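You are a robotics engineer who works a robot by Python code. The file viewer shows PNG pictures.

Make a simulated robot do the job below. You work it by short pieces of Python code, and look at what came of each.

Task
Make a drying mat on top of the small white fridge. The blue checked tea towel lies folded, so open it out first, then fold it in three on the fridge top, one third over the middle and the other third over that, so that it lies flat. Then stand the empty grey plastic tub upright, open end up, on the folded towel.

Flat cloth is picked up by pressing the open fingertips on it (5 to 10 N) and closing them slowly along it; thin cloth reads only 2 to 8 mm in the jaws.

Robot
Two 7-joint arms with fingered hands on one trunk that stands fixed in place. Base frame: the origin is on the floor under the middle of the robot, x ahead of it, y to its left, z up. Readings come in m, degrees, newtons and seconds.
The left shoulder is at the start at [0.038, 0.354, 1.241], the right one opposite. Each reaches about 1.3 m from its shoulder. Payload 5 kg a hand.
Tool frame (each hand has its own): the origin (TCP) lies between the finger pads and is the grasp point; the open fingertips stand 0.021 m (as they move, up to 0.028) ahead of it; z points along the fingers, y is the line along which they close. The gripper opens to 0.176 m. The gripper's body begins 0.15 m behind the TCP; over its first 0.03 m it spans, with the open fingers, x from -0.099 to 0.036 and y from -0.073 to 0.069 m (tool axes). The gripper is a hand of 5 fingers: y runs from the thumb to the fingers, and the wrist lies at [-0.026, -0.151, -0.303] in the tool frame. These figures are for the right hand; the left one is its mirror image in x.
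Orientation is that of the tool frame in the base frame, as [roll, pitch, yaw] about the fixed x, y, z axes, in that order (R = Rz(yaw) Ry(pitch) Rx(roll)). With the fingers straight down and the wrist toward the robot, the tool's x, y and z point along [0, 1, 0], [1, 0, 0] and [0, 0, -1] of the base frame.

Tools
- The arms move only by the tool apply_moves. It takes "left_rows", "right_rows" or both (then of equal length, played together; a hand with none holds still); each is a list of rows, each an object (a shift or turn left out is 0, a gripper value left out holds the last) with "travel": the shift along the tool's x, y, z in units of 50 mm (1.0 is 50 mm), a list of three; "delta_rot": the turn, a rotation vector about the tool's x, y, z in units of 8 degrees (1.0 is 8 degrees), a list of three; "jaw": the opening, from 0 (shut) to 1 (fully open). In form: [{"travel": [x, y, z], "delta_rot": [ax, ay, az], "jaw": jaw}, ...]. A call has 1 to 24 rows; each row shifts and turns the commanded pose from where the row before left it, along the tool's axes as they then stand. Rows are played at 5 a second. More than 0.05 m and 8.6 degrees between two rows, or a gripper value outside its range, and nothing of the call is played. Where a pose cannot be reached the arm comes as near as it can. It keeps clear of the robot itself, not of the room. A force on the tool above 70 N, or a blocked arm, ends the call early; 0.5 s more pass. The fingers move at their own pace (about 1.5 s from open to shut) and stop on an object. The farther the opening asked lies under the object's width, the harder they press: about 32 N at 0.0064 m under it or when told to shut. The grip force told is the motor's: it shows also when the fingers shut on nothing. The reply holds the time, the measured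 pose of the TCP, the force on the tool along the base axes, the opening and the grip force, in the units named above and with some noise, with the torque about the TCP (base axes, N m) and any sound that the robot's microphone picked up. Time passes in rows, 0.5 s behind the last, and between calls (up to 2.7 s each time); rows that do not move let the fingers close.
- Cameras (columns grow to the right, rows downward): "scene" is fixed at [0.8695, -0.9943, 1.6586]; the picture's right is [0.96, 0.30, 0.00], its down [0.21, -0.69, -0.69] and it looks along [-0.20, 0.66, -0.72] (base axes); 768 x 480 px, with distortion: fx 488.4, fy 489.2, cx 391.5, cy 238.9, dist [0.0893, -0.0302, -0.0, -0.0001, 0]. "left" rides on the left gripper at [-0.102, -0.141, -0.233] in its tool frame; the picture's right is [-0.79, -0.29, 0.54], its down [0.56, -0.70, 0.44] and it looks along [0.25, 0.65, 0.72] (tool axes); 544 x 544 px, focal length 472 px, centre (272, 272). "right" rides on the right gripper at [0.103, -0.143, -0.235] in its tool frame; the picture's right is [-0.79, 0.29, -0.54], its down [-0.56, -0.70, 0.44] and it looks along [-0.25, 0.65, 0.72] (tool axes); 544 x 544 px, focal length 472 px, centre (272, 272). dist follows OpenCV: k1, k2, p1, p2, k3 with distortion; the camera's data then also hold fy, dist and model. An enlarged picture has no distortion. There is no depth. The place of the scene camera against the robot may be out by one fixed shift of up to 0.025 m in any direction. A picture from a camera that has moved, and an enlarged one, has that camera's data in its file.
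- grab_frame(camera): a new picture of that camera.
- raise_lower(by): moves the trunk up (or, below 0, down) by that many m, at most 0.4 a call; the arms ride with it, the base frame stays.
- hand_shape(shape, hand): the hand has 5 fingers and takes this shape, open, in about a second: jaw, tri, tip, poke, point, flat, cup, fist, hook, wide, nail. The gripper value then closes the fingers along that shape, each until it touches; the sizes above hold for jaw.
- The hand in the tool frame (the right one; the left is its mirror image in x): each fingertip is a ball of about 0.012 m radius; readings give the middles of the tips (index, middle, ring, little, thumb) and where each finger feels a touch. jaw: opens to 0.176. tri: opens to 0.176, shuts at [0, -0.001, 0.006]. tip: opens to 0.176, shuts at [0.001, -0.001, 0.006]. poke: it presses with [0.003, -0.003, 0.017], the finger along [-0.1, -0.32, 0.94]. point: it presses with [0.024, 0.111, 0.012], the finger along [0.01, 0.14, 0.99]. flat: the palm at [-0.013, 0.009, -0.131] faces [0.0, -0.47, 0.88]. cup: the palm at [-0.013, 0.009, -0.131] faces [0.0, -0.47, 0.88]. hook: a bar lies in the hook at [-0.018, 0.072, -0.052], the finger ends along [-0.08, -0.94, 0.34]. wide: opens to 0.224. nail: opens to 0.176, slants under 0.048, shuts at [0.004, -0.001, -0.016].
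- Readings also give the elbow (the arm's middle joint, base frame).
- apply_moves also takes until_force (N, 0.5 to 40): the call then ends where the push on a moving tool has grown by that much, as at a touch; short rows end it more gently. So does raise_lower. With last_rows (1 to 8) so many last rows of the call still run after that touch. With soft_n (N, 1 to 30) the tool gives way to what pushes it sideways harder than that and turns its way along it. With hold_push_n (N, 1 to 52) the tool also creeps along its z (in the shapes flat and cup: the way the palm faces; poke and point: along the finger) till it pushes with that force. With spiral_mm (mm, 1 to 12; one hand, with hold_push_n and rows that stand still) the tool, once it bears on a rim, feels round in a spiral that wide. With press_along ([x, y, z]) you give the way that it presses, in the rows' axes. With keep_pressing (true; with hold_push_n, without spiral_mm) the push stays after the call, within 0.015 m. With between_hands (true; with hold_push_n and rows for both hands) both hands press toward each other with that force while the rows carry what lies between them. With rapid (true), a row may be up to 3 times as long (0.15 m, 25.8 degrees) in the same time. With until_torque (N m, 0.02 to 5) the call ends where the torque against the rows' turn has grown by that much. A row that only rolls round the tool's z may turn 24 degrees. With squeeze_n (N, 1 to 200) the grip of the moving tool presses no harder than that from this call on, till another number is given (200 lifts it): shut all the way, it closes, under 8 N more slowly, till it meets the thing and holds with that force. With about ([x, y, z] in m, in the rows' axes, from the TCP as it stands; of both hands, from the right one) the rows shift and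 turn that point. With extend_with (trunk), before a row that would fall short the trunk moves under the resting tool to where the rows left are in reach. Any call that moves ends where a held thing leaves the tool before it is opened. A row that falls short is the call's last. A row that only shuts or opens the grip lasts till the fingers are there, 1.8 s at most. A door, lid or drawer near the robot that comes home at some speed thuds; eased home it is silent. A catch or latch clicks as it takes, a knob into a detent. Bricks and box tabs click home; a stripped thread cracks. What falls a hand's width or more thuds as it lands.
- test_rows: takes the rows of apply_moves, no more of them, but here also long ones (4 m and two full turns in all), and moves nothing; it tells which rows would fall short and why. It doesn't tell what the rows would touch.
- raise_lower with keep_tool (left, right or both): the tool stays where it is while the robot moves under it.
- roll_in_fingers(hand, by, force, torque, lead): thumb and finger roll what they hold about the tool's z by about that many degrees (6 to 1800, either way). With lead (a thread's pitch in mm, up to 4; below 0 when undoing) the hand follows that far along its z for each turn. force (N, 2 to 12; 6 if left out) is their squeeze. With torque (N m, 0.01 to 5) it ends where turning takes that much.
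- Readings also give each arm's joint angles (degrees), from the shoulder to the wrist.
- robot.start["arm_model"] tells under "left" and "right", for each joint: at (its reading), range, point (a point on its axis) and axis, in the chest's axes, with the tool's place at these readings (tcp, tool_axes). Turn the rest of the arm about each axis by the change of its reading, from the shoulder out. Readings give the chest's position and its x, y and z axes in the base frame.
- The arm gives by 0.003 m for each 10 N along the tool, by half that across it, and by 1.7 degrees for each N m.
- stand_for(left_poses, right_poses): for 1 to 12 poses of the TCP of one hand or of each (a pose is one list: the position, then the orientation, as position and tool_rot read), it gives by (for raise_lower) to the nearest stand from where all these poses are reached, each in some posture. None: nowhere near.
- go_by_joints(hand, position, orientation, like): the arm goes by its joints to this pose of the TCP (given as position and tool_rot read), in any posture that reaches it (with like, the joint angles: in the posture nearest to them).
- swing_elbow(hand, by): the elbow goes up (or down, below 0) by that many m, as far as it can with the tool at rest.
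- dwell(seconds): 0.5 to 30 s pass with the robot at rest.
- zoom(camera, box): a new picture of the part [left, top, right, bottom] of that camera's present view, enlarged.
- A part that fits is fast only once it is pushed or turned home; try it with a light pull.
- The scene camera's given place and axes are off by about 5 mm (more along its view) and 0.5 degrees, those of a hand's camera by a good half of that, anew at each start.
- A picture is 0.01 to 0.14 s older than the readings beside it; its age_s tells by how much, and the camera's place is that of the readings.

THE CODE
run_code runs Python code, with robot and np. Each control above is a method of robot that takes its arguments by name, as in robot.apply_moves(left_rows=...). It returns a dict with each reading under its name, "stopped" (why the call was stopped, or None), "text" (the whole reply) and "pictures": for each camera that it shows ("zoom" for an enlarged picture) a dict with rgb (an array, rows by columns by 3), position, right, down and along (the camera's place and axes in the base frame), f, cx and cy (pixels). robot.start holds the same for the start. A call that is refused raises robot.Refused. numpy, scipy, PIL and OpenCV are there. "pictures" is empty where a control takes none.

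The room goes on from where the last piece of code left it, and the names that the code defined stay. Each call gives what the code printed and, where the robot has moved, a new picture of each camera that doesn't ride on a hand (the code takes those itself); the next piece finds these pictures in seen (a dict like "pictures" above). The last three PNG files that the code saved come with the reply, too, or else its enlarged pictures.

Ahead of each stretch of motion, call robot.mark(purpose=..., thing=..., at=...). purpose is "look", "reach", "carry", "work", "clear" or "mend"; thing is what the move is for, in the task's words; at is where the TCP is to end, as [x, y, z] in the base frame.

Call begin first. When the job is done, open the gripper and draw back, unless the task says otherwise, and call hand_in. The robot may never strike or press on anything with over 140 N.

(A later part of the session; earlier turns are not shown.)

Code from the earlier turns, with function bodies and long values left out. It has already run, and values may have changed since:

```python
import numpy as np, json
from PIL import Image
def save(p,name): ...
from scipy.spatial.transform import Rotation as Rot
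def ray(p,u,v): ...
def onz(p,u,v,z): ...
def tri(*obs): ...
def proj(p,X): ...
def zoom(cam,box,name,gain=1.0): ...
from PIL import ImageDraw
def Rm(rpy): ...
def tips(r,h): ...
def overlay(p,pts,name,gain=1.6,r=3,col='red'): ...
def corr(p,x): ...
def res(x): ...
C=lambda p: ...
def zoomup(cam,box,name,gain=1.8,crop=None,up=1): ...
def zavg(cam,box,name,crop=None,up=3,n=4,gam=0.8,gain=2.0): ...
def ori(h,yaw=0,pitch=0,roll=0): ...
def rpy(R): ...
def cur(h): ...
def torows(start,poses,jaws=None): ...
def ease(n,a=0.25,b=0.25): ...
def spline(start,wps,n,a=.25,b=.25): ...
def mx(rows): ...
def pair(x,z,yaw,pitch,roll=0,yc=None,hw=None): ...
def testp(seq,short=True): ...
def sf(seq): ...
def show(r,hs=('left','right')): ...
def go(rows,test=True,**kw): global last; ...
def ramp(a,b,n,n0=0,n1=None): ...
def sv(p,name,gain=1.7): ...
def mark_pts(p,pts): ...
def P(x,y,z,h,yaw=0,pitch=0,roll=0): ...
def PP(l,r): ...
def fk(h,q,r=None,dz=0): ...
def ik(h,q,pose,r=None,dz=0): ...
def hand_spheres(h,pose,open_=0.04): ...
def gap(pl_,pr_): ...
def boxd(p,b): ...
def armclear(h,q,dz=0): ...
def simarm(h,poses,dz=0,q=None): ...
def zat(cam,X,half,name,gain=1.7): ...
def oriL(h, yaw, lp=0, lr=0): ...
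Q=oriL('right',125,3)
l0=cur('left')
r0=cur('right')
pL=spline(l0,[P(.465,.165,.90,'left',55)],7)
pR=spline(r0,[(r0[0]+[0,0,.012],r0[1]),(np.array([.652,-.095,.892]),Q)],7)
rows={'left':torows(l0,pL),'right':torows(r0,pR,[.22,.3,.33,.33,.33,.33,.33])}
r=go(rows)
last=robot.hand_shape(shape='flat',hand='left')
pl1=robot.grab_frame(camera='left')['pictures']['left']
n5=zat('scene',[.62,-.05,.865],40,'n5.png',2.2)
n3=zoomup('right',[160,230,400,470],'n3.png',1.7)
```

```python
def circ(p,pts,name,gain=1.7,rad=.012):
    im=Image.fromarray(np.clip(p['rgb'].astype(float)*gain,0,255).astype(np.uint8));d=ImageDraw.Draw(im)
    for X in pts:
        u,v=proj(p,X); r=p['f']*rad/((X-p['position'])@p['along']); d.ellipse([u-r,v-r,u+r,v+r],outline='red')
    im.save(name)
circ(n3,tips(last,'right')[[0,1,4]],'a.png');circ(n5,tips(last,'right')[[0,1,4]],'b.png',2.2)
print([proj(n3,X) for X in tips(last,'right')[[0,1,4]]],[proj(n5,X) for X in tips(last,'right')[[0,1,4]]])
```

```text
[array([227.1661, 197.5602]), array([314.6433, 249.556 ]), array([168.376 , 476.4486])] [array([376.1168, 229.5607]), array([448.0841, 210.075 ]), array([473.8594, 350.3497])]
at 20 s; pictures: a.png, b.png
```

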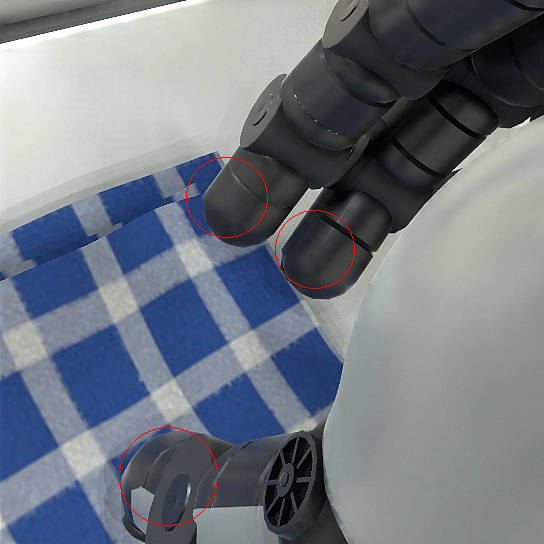

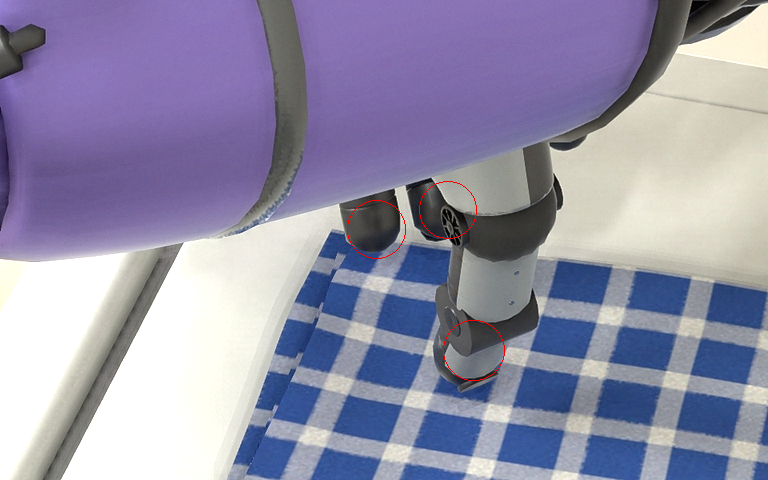

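```python
RL=ori('left',37);tipm=np.array(last['left_fingertips'][1])
pin=np.array([.5975,-.040,.866])
tcp=pin-RL@tipm;print(tcp)
l0=cur('left');r0=cur('right')
pL=spline(l0,[(tcp+[-.012,.010,.028],RL),(tcp+[0,0,.012],RL)],7)
pR=spline(r0,[(np.array([.6555,-.098,.886]),Q)],7)
rows={'left':torows(l0,pL),'right':torows(r0,pR)}
print(mx(rows['left']),mx(rows['right']))
robot.mark(purpose='reach',thing='lower layers of the tea towel',at=[float(v) for v in tcp])
r=go(rows);show(r);print(tips(last,'left')[1],tips(last,'right')[:2])
n6=zoomup('right',[190,250,310,370],'n6.png',1.7)
n5=zat('scene',[.62,-.05,.865],40,'n5.png',2.2)
```

```text
[0.4473 0.0495 0.8434]
(np.float64(0.58), np.float64(0.69)) (np.float64(0.03), np.float64(0.01))
t 21.9 stopped None
left [0.4464, 0.0514, 0.8521] [-179.3, -0.2, 53.0] F [0.1, 0.7, 0.3] w 0.0001 gf 0.0 elb [0.3187, 0.621, 1.145]
right [0.6553, -0.0986, 0.8869] [177.0, -0.2, -145.5] F [-0.4, -0.1, 0.3] w 0.0563 gf 0.0 elb [0.4301, -0.548, 1.2254]
[ 0.6058 -0.0449  0.8831] [[ 0.6225 -0.0707  0.8809]
 [ 0.6485 -0.0516  0.8821]]
at 22 s; pictures: scene, n6.png, n5.png
```

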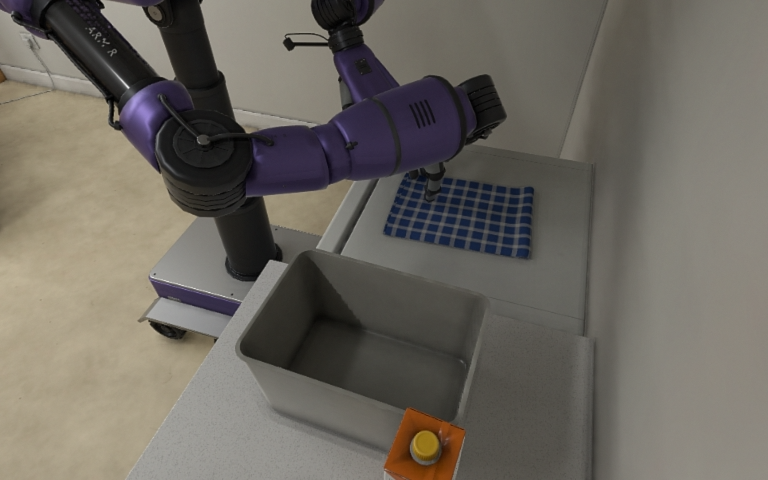

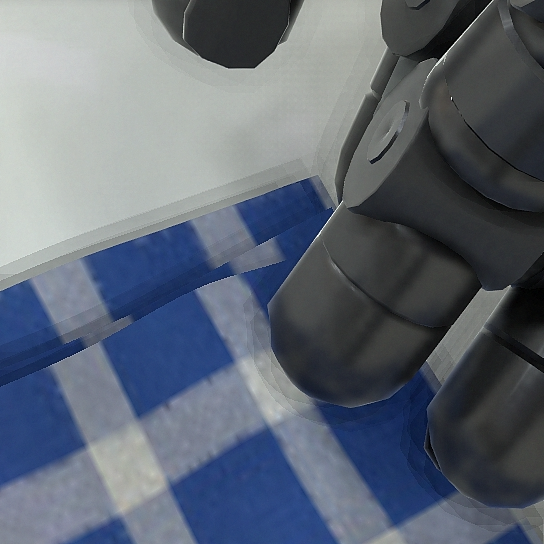

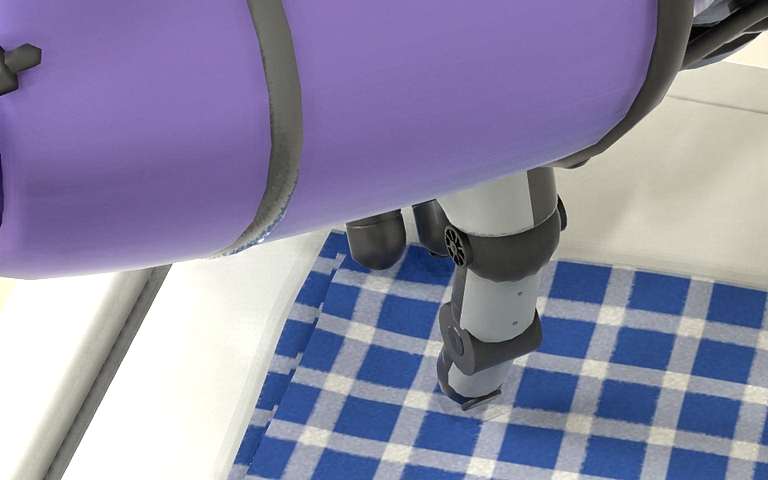

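```python
print(last['left_fingertips']);print(tips(last,'left'))
l0=cur('left');tm=tips(last,'left')[1]
d=np.array([.5975,-.040,.872])-tm
pL=[(l0[0]+d*f*np.array([1,1,f]),l0[1]) for f in (.3,.7,1)]
r=go({'left':torows(l0,pL)});print(tips(last,'left')[1],last['left_contact_force'])
r=go({'left':[{'travel':[0,0,.05]}]*7},until_force=2.5);show(r,['left']);print(tips(last,'left'))
n6=zoomup('right',[190,250,310,370],'n6.png',1.7)
n5=zat('scene',[.62,-.05,.865],40,'n5.png',2.2)
```

```text
[[-0.0211, 0.1692, -0.0431], [0.0191, 0.1849, -0.0332], [0.0573, 0.1705, -0.0422], [0.0956, 0.132, -0.063], [-0.0707, 0.0994, -0.0835]]
[[ 0.5692 -0.0677  0.8931]
 [ 0.6058 -0.0449  0.8831]
 [ 0.6174 -0.0059  0.8924]
 [ 0.6098  0.0477  0.9138]
 [ 0.4839 -0.0657  0.9341]]
[ 0.5987 -0.0396  0.8748] [0.9, -0.3, 0.8]
t 25.1 stopped stopped in row 7 (left hand): the force on the tool changed by as much as was asked; the commanded pose now lies on the row's line, as far along as the tool got
left [0.4399, 0.0552, 0.8298] [179.4, 0.0, 53.2] F [0.8, -0.1, 1.6] w 0.0001 gf 0.1 elb [0.3, 0.6284, 1.1338]
[[ 0.5624 -0.0628  0.8747]
 [ 0.5986 -0.041   0.8656]
 [ 0.6104 -0.0008  0.8738]
 [ 0.6023  0.0531  0.8942]
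 [ 0.4764 -0.0604  0.9143]]
at 25 s; pictures: scene, n6.png, n5.png
```

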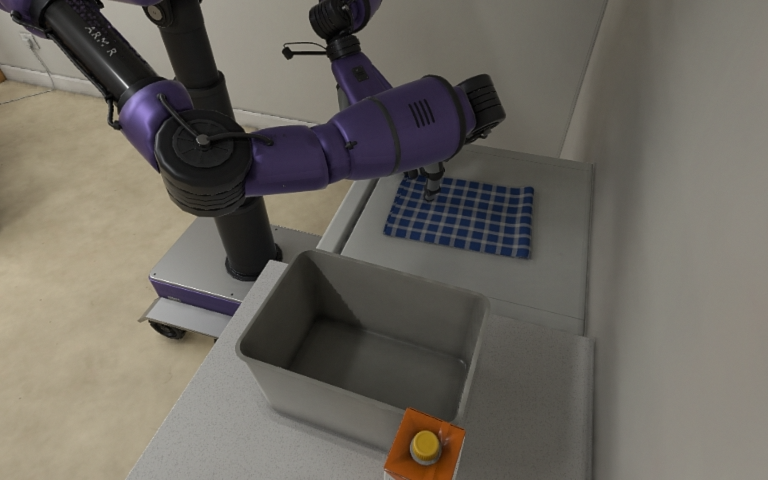

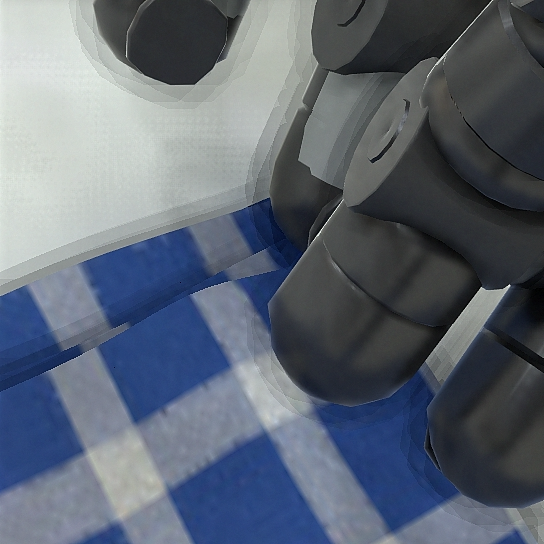

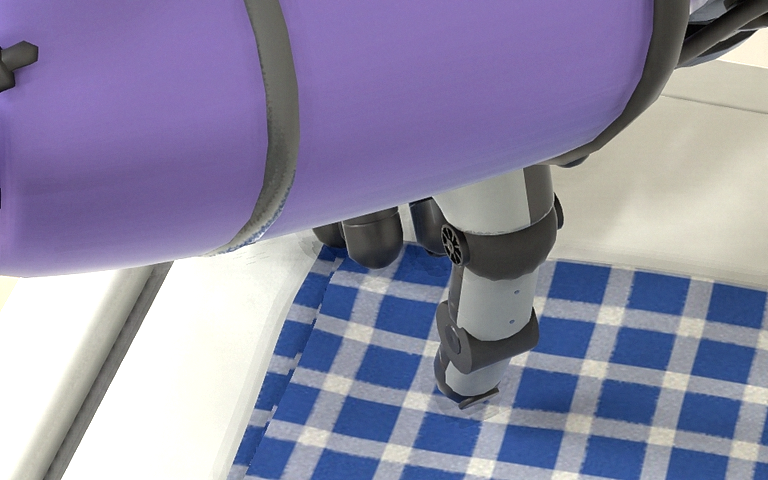

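```python
robot.mark(purpose='work',thing='hold down the lower layers of the tea towel',at=[.438,.057,.825])
r=go({'left':[{'travel':[0,0,0]}]*5},hold_push_n=5,keep_pressing=True);show(r,['left']);print(tips(last,'left')[:3])
robot.mark(purpose='work',thing='pinch the top corner of the tea towel',at=[.668,-.116,.873])
r=go({'right':[{'travel':[0,0,.06]}]*7},until_force=3);show(r);print(tips(last,'right')[[0,1,4]])
rows=[{'travel':[0,0,0]}]*2+[{'travel':[0,-.045,0],'jaw':j} for j in ramp(.33,.19,5)]
r=go({'right':rows},hold_push_n=5,squeeze_n=5);show(r);print(r['right_fingertips']);print(tips(last,'right')[[0,1,4]]);print([l for l in r['text'].split('\n')[25:]])
n3=zoomup('right',[160,230,400,470],'n3.png',1.7)
n5=zat('scene',[.62,-.05,.865],40,'n5.png',2.2)
n7=zat('left',[.64,-.08,.865],90,'n7.png',1.5)
```

```text
t 26.6 stopped None
left [0.4392, 0.0555, 0.8272] [179.2, -0.1, 52.8] F [-0.4, 0.6, 3.3] w 0.0001 gf 0.1 elb [0.2987, 0.631, 1.135]
[[ 0.5607 -0.0633  0.8726]
 [ 0.5979 -0.0417  0.864 ]
 [ 0.6091 -0.0016  0.8719]]
t 28.2 stopped stopped in row 5 (right hand): the force on the tool changed by as much as was asked; the commanded pose now lies on the row's line, as far along as the tool got
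left [0.4385, 0.0554, 0.8253] [178.8, 0.1, 52.8] F [1.2, -0.8, 3.7] w 0.0001 gf 0.2 elb [0.2964, 0.6344, 1.1323]
right [0.6521, -0.098, 0.8768] [177.1, -0.2, -145.2] F [0.6, 0.0, -0.2] w 0.0567 gf 0.1 elb [0.4285, -0.5462, 1.2224]
[[ 0.6192 -0.0703  0.8707]
 [ 0.645  -0.051   0.8719]
 [ 0.6762 -0.1328  0.8703]]
t 30.1 stopped None
left [0.4382, 0.0557, 0.8252] [178.7, 0.1, 52.8] F [0.6, -0.9, 4.0] w 0.0001 gf 0.2 elb [0.2959, 0.636, 1.133]
right [0.6607, -0.1071, 0.8739] [177.0, -0.1, -145.4] F [0.6, -0.9, 2.7] w 0.0468 gf 4.7 elb [0.429, -0.5472, 1.2227]
[[0.0106, 0.0337, 0.0061], [-0.0192, 0.0357, 0.0065], [-0.0484, 0.0329, -0.0006], [-0.0742, 0.036, -0.021], [0.001, -0.0324, 0.0033]]
[[ 0.6327 -0.0852  0.8696]
 [ 0.6561 -0.0666  0.8692]
 [ 0.6781 -0.1342  0.8689]]
['chest axes: [[0.9997, 0.0, -0.0228], [0.0, 1.0, -0.0001], [0.0228, 0.0001, 0.9997]]', 'stops so far: 1, the hardest at 119 N']
at 30 s; pictures: scene, n3.png, n5.png, n7.png
```

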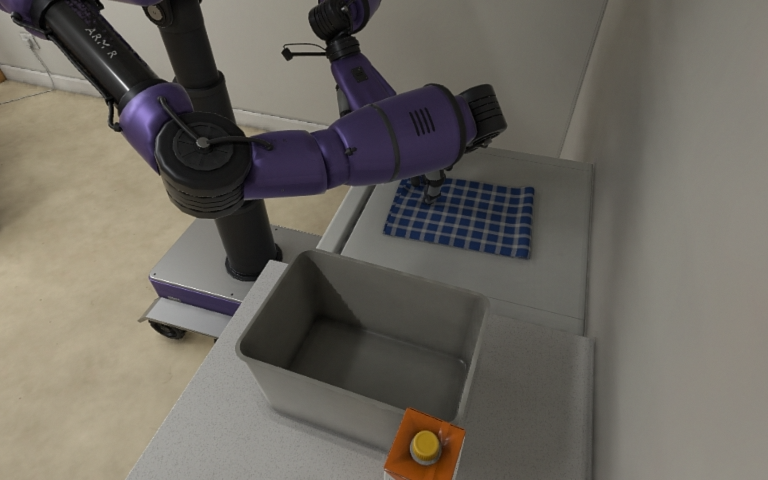

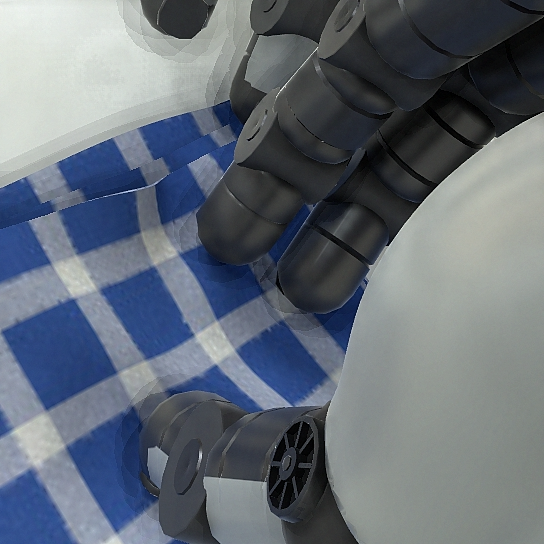

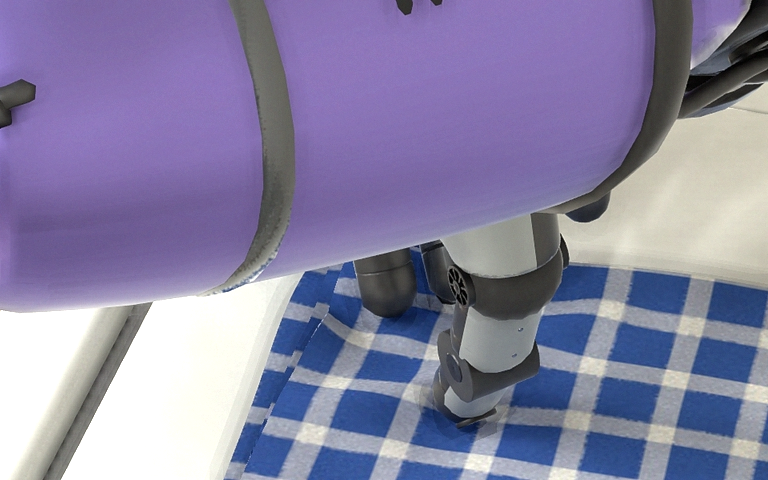

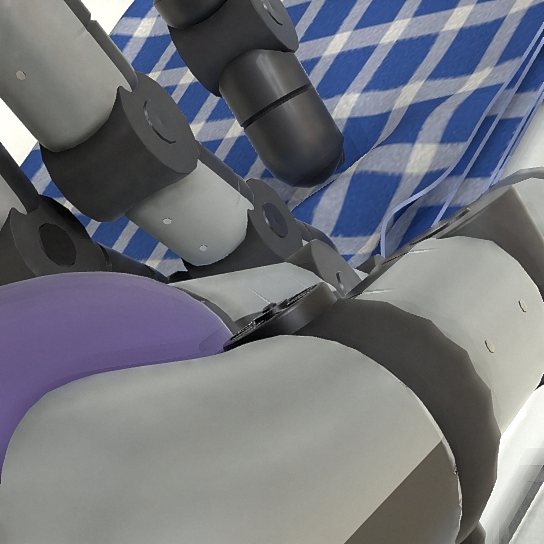

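```python
rows=[{'travel':[0,-.045,0],'jaw':j} for j in ramp(.22,0,7)]+[{'travel':[0,0,0]}]*2
r=go({'right':rows},hold_push_n=5,squeeze_n=8);show(r);print(r['right_fingertips']);print(tips(last,'right')[[0,1,4]]);print([l for l in r['text'].split('\n')[25:]])
n3=zoomup('right',[160,230,400,470],'n3.png',1.7)
n5=zat('scene',[.64,-.08,.865],50,'n5.png',2.2)
n7=zat('left',[.64,-.08,.865],90,'n7.png',1.5)
```

```text
t 32.4 stopped None
left [0.438, 0.0554, 0.825] [178.6, 0.0, 52.9] F [1.0, -0.3, 4.2] w 0.0001 gf 0.1 elb [0.3004, 0.6325, 1.1294]
right [0.6683, -0.119, 0.8713] [177.0, -0.1, -145.4] F [-0.4, 0.5, 6.1] w 0.0325 gf 8.5 elb [0.4265, -0.5482, 1.2214]
[[0.0101, 0.0245, 0.0058], [-0.0195, 0.0277, 0.0055], [-0.0492, 0.0251, -0.0005], [-0.0742, 0.0291, -0.0207], [0.0013, -0.0217, 0.0029]]
[[ 0.6459 -0.1044  0.8668]
 [ 0.6685 -0.0849  0.8672]
 [ 0.6794 -0.1375  0.8673]]
['trunk travel left (down, up): [-0.602, 0.199]', 'chest position: [0.0233, 0.0004, 1.4442]', 'chest axes: [[0.9997, 0.0, -0.0227], [0.0, 1.0, -0.0001], [0.0227, 0.0001, 0.9997]]', 'stops so far: 1, the hardest at 119 N']
at 33 s; pictures: scene, n3.png, n5.png, n7.png
```

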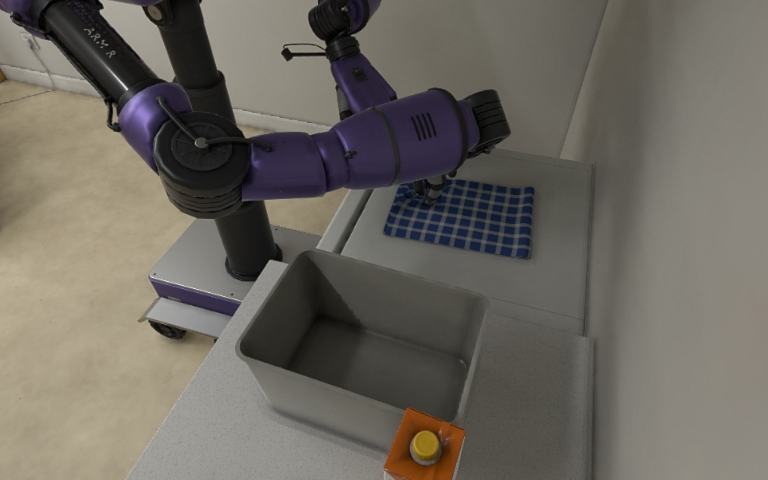

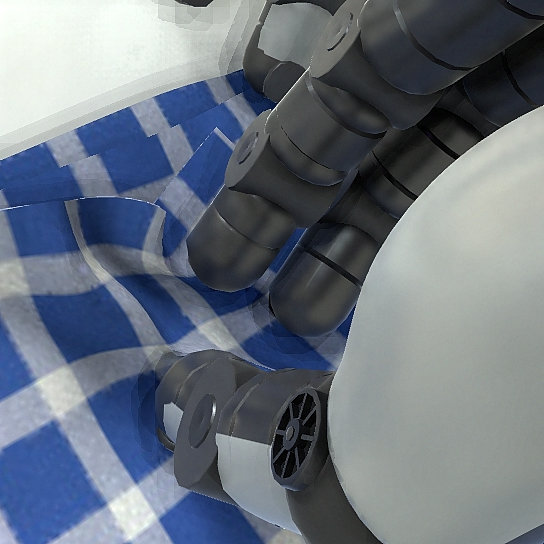

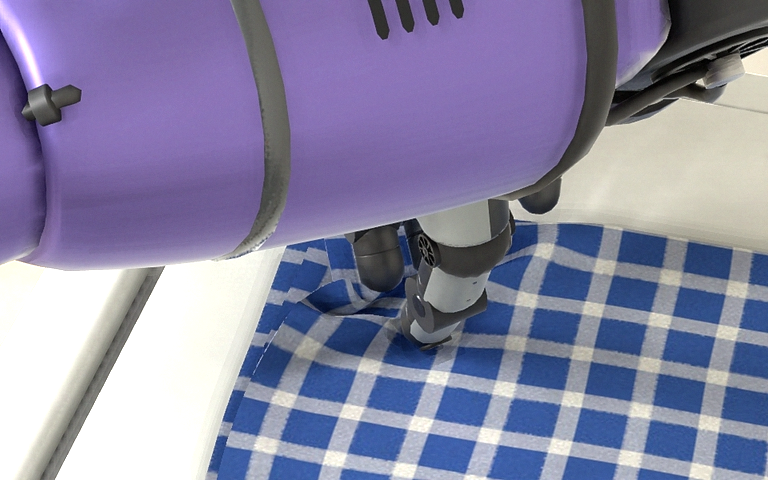

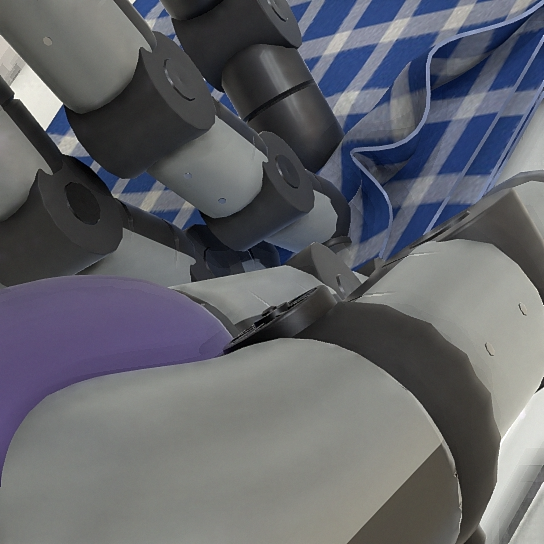

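```python
rows=[{'travel':[0,-.03,0],'jaw':0}]*3+[{'travel':[0,0,0]}]*3
r=go({'right':rows},hold_push_n=4,squeeze_n=22);show(r);print(r['right_fingertips']);print([l for l in r['text'].split('\n')[25:]])
n3=zoomup('right',[160,230,400,470],'n3.png',1.7)
n5=zat('scene',[.64,-.08,.865],50,'n5.png',2.2)
n7=zat('left',[.64,-.08,.865],90,'n7.png',1.5)
```

```text
t 34.5 stopped None
left [0.4382, 0.0554, 0.8249] [178.6, 0.0, 52.9] F [0.1, 0.1, 4.1] w 0.0001 gf 0.1 elb [0.3004, 0.6325, 1.1294]
right [0.6713, -0.1222, 0.8728] [176.7, 0.0, -145.3] F [0.6, 1.8, 4.3] w 0.0125 gf 21.6 elb [0.4265, -0.5482, 1.2214]
[[0.0113, 0.0153, 0.0052], [-0.019, 0.0141, 0.0044], [-0.0495, 0.0139, 0.0], [-0.0738, 0.0183, -0.0204], [0.0, -0.0043, -0.0002]]
['trunk travel left (down, up): [-0.602, 0.199]', 'chest position: [0.0235, 0.0004, 1.4442]', 'chest axes: [[0.9997, 0.0, -0.0228], [0.0, 1.0, -0.0001], [0.0228, 0.0001, 0.9997]]', 'stops so far: 1, the hardest at 119 N']
at 35 s; pictures: scene, n3.png, n5.png, n7.png
```

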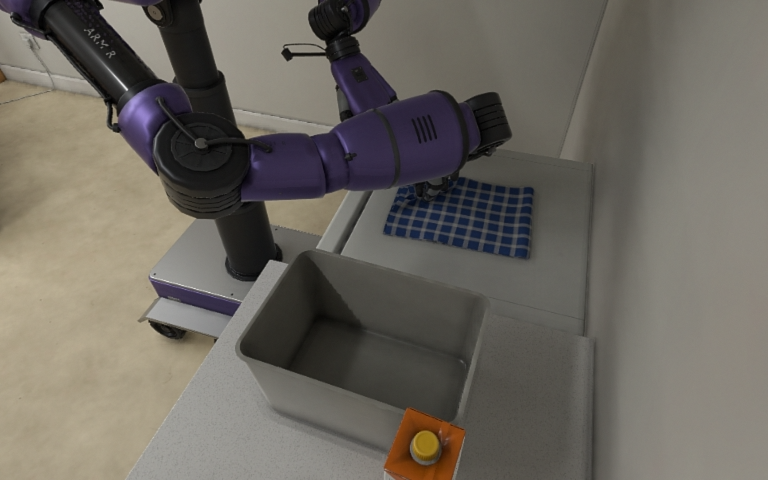

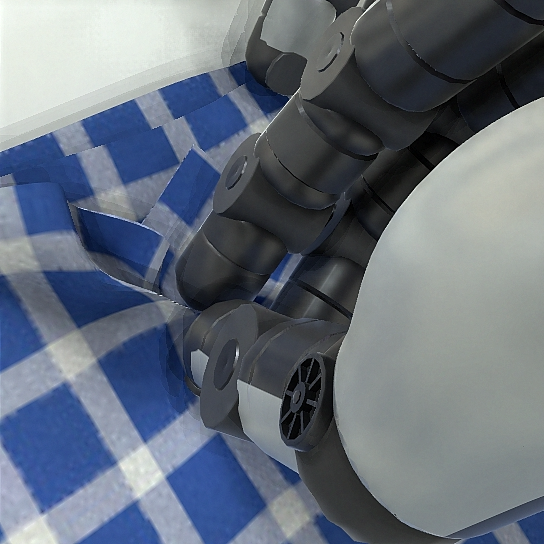

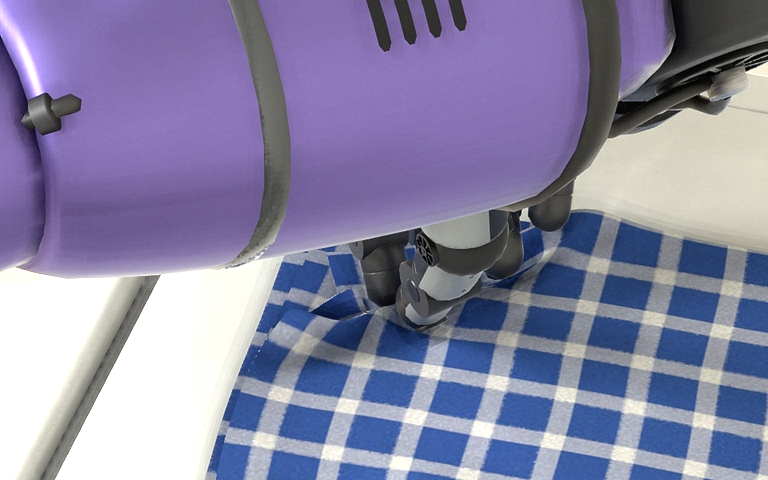

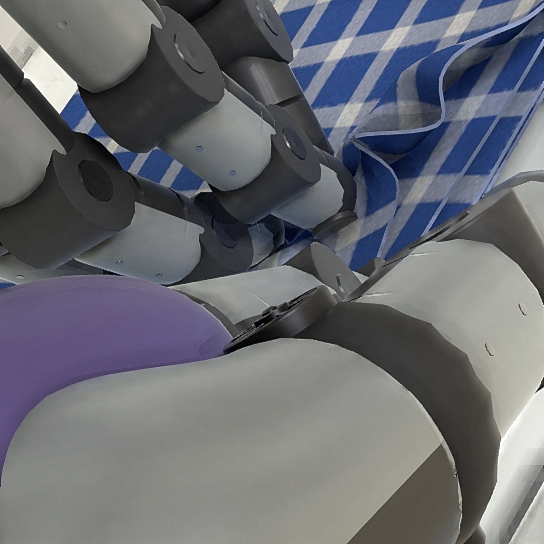

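```python
r0=cur('right')
pR=spline(r0,[P(.675,-.135,.905,'right',123),P(.68,-.19,1.02,'right',100)],9)
rows={'right':torows(r0,pR,[0]*9)};print(mx(rows['right']));simarm('right',pR)
robot.mark(purpose='work',thing='open out the tea towel',at=[.68,-.19,1.02])
r=go(rows,squeeze_n=30);show(r);print(r['right_fingertips'])
hr=robot.grab_frame(camera='right')['pictures']['right'];sv(hr,'hr.png')
hl=robot.grab_frame(camera='left')['pictures']['left'];sv(hl,'hl.png',1.5)
n5=zat('scene',[.72,-.15,.9],90,'n5.png',2.2)
```

```text
(np.float64(0.48), np.float64(0.7))
right q [ 66.  40. -68.  93. 101. -73. -55.] err 0.0 elbow [ 0.3971 -0.6507  1.2878] {'tub': 0.074, 'counter': 0.207, 'wall': 0.188, 'carton': 0.295}
t 37.4 stopped None
left [0.4377, 0.0554, 0.8249] [178.4, -0.2, 52.9] F [-0.3, -1.4, 4.7] w 0.0001 gf 0.0 elb [0.2929, 0.6321, 1.1305]
right [0.6792, -0.1891, 1.0175] [-179.7, 0.2, -170.1] F [-0.5, 0.6, 0.8] w 0.0023 gf 29.7 elb [0.3859, -0.6576, 1.2857]
[[0.0115, 0.0145, 0.0062], [-0.019, 0.01, 0.0063], [-0.049, 0.0093, -0.0001], [-0.0741, 0.0128, -0.0215], [0.0003, -0.0038, 0.0014]]
at 38 s; pictures: scene, hr.png, hl.png, n5.png
```

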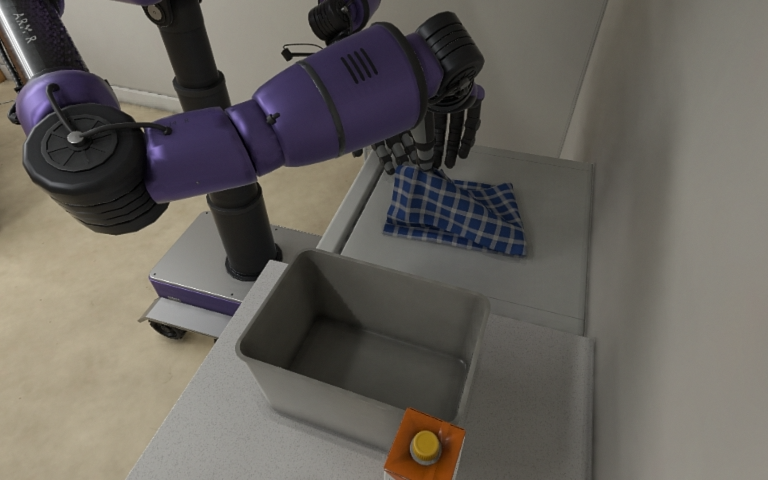

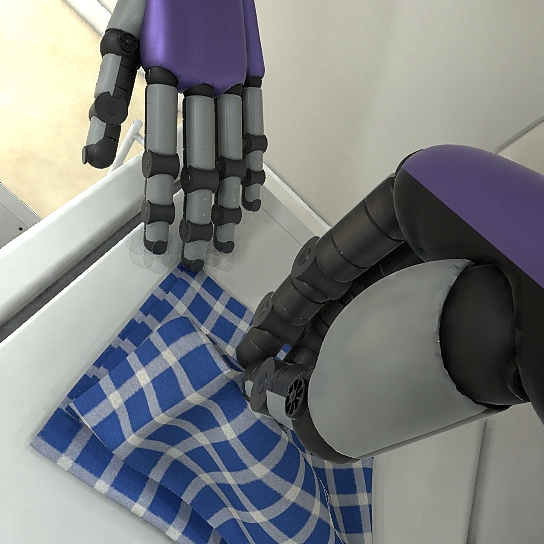

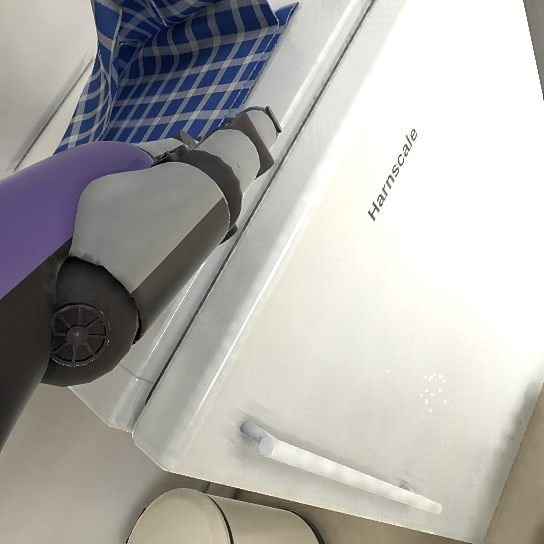

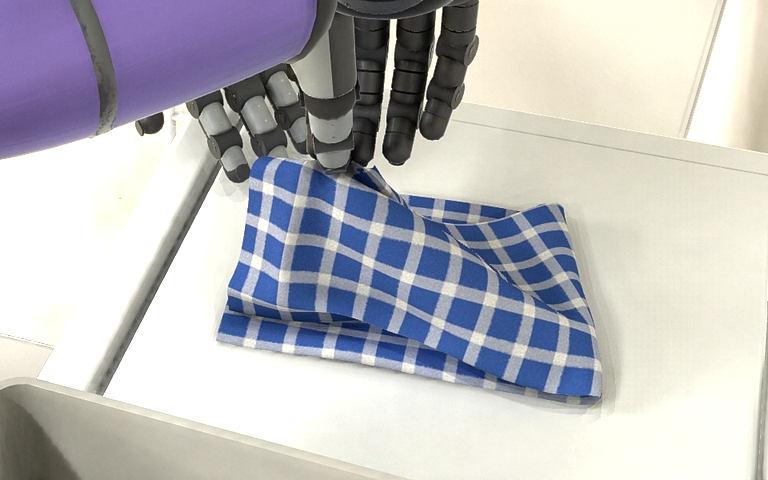

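```python
def side(az,el=0,roll=0):
    # left hand pointing along azimuth az (deg, CW from +x), el up; index finger up
    z=np.array([np.cos(np.radians(az))*np.cos(np.radians(el)),-np.sin(np.radians(az))*np.cos(np.radians(el)),np.sin(np.radians(el))])
    y=np.array([np.sin(np.radians(az)),np.cos(np.radians(az)),0]);x=np.cross(y,z)
    return np.array([x,y,z]).T@Rot.from_euler('z',roll,degrees=True).as_matrix()
l0=cur('left');r0=cur('right')
RS=side(55,-10)
def slerp(A,B,t): return Rot.from_rotvec(t*Rot.from_matrix(B@A.T).as_rotvec()).as_matrix()@A
print(np.degrees(Rot.from_matrix(RS@l0[1].T).magnitude()))
n=20
pL=spline(l0,[(l0[0]+[-.005,.008,.04],slerp(l0[1],RS,.03)),(np.array([.49,.11,.96]),slerp(l0[1],RS,.4)),(np.array([.57,.13,1.03]),RS)],n,.15,.15)
pR=spline(r0,[(np.array([.70,-.21,1.25]),oriL('right',70,20))],n,.4,.25)
ft=np.array(last['left_fingertips'])
print([round(float((p+ft@R.T)[:,2].min()),3) for p,R in pL]);print(min(gap(a,b) for a,b in zip(pL,pR)))
simarm('left',pL);simarm('right',pR)
rows={'left':torows(l0,pL),'right':torows(r0,pR)};print(mx(rows['left']),mx(rows['right']))
print(robot.test_rows(left_rows=rows['left'],right_rows=rows['right'])['text'])
```

```text
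102.83335578420439
[0.869, 0.888, 0.913, 0.939, 0.963, 0.981, 0.99, 0.994, 0.996, 0.996, 0.995, 0.993, 0.989, 0.984, 0.978, 0.971, 0.962, 0.954, 0.949, 0.947]
0.23847659048013461
left q [-11.  37. -38. 131. -46. -36. 151.] err 0.0001 elbow [-0.0303  0.6399  1.0366] {'tub': 0.535, 'counter': 0.449, 'wall': 0.423, 'carton': 0.819}
right q [ 67.  55. -55. 108. 105. -56. -26.] err 0.0 elbow [ 0.3169 -0.7477  1.342 ] {'tub': 0.15, 'counter': 0.231, 'wall': 0.246, 'carton': 0.296}
(np.float64(0.46), np.float64(0.91)) (np.float64(0.34), np.float64(0.33))
every row is in reach
left fingertips at the last pose, as now bent (base frame): [[0.691, 0.256, 1.052], [0.705, 0.265, 1.011], [0.684, 0.269, 0.975], [0.635, 0.27, 0.941], [0.618, 0.24, 1.109]]
right fingertips at the last pose, as now bent (base frame): [[0.696, -0.192, 1.248], [0.723, -0.206, 1.247], [0.749, -0.22, 1.252], [0.772, -0.233, 1.273], [0.7, -0.214, 1.247]]
at 38 s; pictures: scene
```

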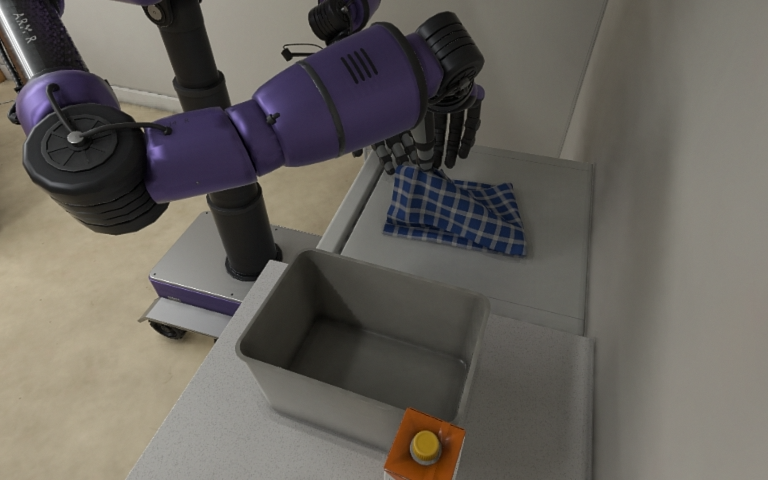

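```python
robot.mark(purpose='work',thing='open out the tea towel',at=[.70,-.21,1.25])
r=go(rows,test=False);show(r);print(r['left_joint angles'],r['right_joint angles'])
last=robot.hand_shape(shape='jaw',hand='left');show(last)
def both(g=1.6):
    global hl,hr
    hr=robot.grab_frame(camera='right')['pictures']['right'];sv(hr,'hr.png',g)
    hl=robot.grab_frame(camera='left')['pictures']['left'];sv(hl,'hl.png',g)
both()
n5=zoomup('scene',[260,20,644,260],'n5.png',2.0)
```

```text
t 41.8 stopped stopped in row 16 (right hand): the held thing left the tool; the commanded pose is now the measured one
left [0.5457, 0.1262, 1.0064] [162.2, 58.8, 92.7] F [2.4, -1.2, -1.0] w 0.0001 gf 0.1 elb [0.0557, 0.7394, 1.1243]
right [0.6984, -0.2055, 1.1963] [165.0, 0.4, 166.2] F [1.1, 0.4, -0.9] w 0.0 gf 29.9 elb [0.3219, -0.7374, 1.3327]
[2.5, 53.3, -48.7, 137.4, -26.2, -39.8, 127.6] [66.7, 53.6, -56.8, 107.4, 104.8, -60.3, -31.6]
t 42.9 stopped None
left [0.5426, 0.1255, 1.0069] [162.3, 58.7, 92.2] F [-0.1, 0.4, 0.7] w 0.1671 gf 0.0 elb [0.0606, 0.7432, 1.127]
right [0.6951, -0.2079, 1.1982] [164.7, 0.6, 166.5] F [0.5, -0.4, -0.2] w 0.0 gf 29.9 elb [0.325, -0.7382, 1.331]
at 43 s; pictures: scene, hr.png, hl.png, n5.png
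```

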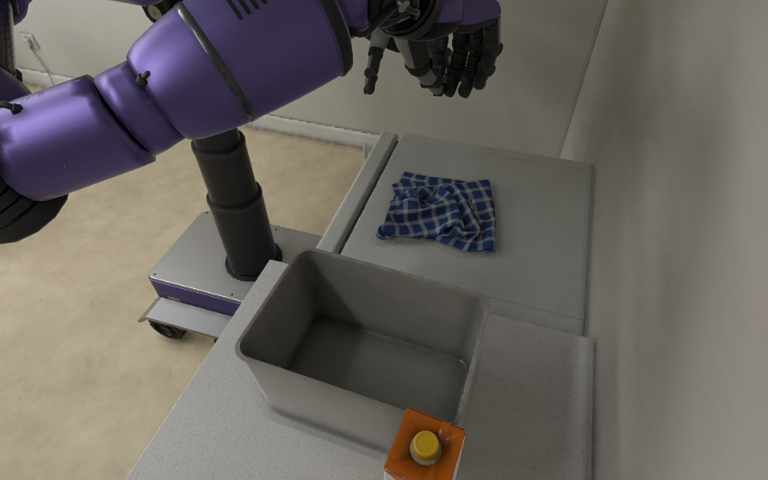

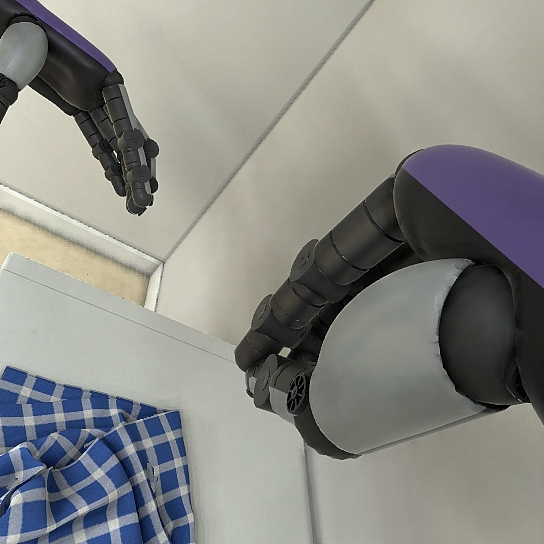

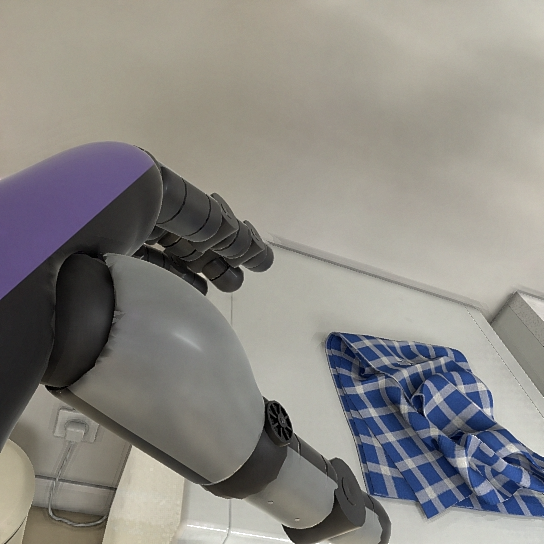

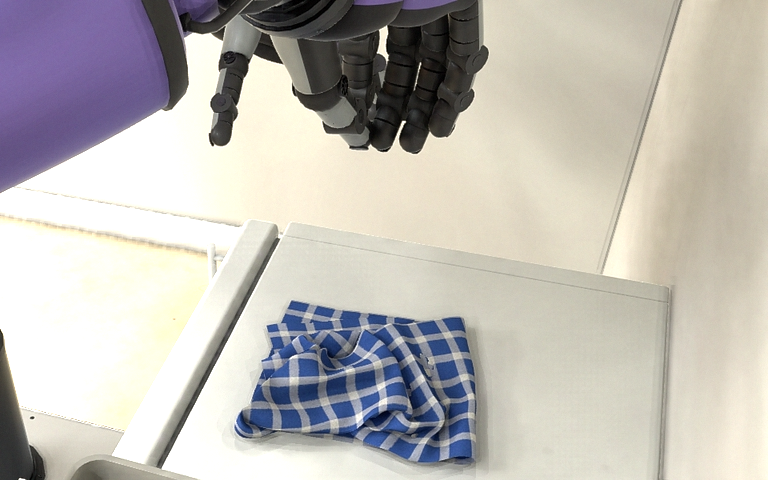

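```python
o1=zoomup('scene',[370,165,514,255],'o1.png',2.2);o1=C(o1)
o2=zoomup('left',[314,314,544,544],'o2.png',1.6)
o3=zoomup('right',[0,344,200,544],'o3.png',1.6)
```

```text
at 43 s; pictures: o1.png, o2.png, o3.png
```

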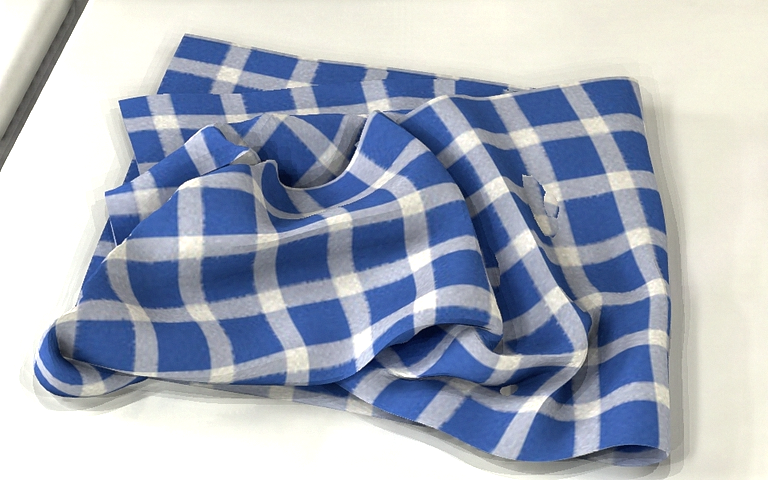

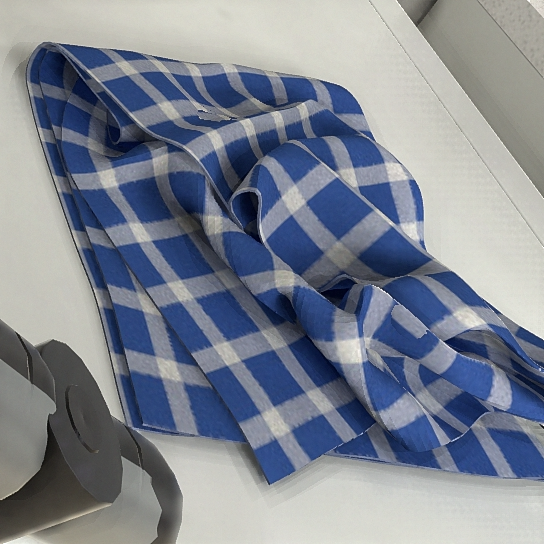

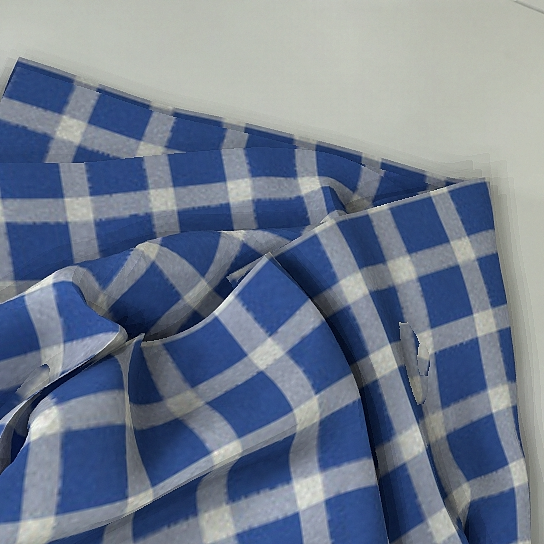

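```python
o4=zavg('scene',[372,172,452,232],'o4.png',up=2,n=3,gain=2.0,gam=.9);o4=C(o4)
o5=zavg('left',[424,410,544,530],'o5.png',up=2,n=3,gain=1.6,gam=.85)
print('Q',tri((o1,119,100),(o2,269,485)),'P2',tri((o1,185,35),(o2,141,430)))
print('P2 left cam',onz(o2,141,430,.855),'Q',onz(o2,269,485,.857),onz(o1,119,100,.857))
print('L2 near edge',onz(o2,250,442,.854),onz(o2,330,455,.854),onz(o2,540,478,.854))
print('L3 near edge',onz(o2,375,423,.858),'L3 left edge',onz(o2,150,290,.858),onz(o2,90,200,.858))
```

```text
Q (array([ 0.5722, -0.0868,  0.8547]), [0.0031, 0.0031]) P2 (array([ 0.5872, -0.0327,  0.8554]), [0.0014, 0.0014])
P2 left cam [ 0.5889 -0.0327  0.855 ] Q [ 0.5737 -0.0838  0.857 ] [ 0.5706 -0.0916  0.857 ]
L2 near edge [ 0.5935 -0.0848  0.854 ] [ 0.5945 -0.124   0.854 ] [ 0.6029 -0.2401  0.854 ]
L3 near edge [ 0.6114 -0.1526  0.858 ] L3 left edge [ 0.6583 -0.0555  0.858 ] [ 0.7063 -0.0369  0.858 ]
at 43 s; pictures: o4.png, o5.png
```

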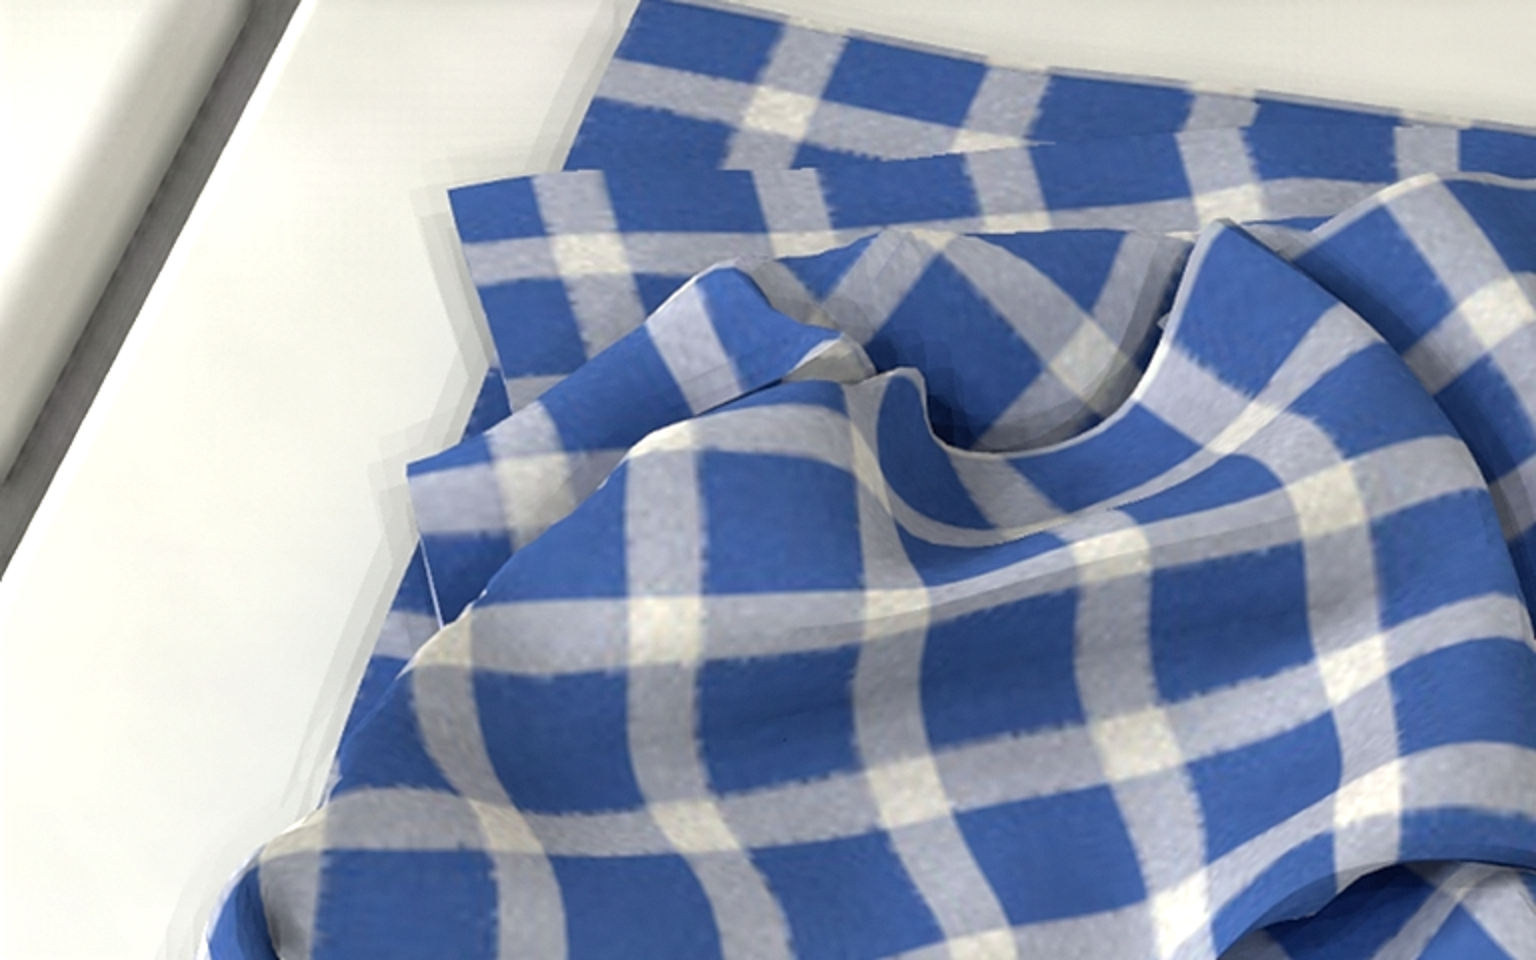

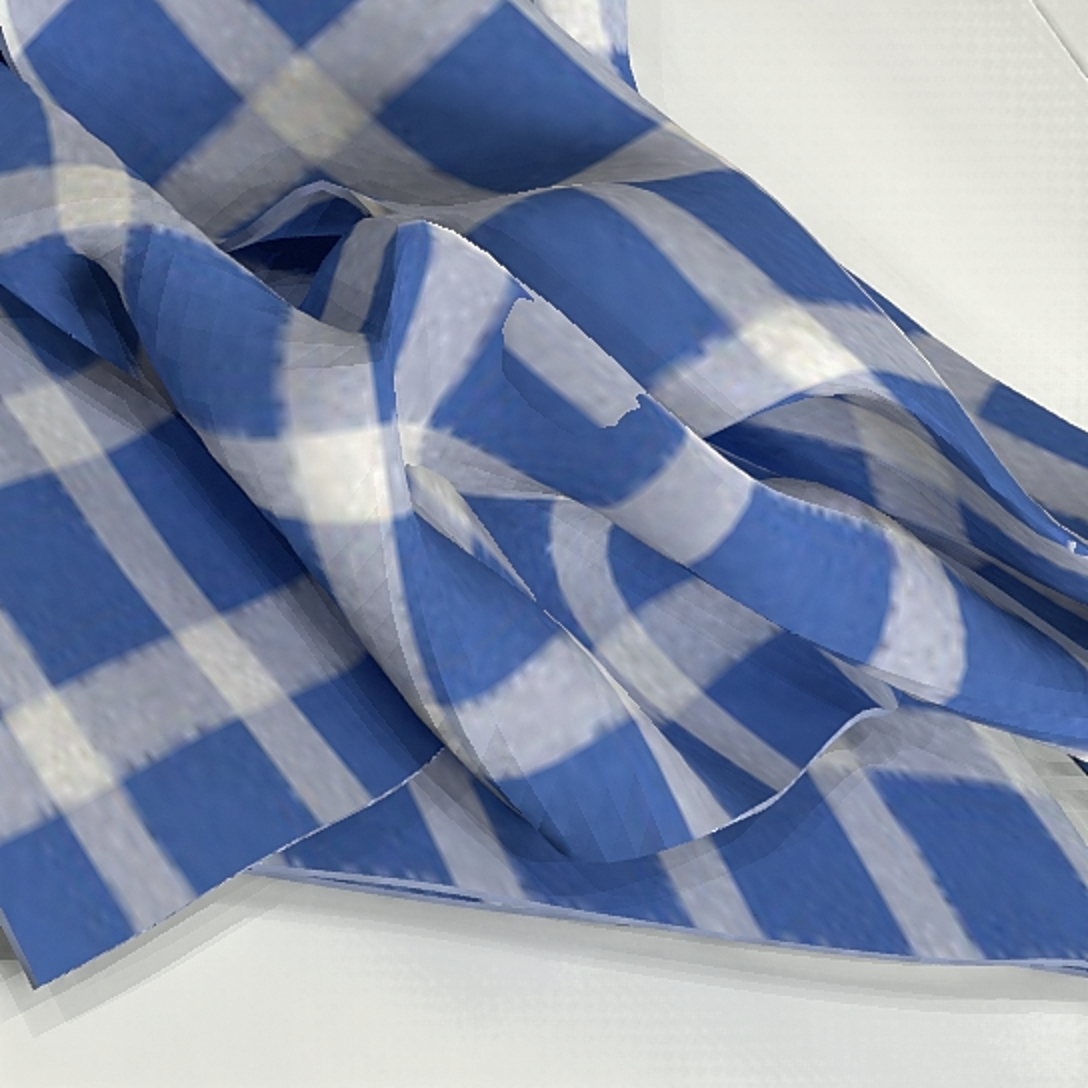

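```python
o6=zavg('scene',[368,208,432,248],'o6.png',up=1,n=4,gain=2.0,gam=.9);o6=C(o6)
o7=zavg('scene',[420,205,500,255],'o7.png',up=1,n=4,gain=2.0,gam=.9);o7=C(o7)
o8=zavg('right',[0,420,124,544],'o8.png',up=1,n=3,gain=1.7,gam=.9)
```

```text
at 43 s; pictures: o6.png, o7.png, o8.png
```

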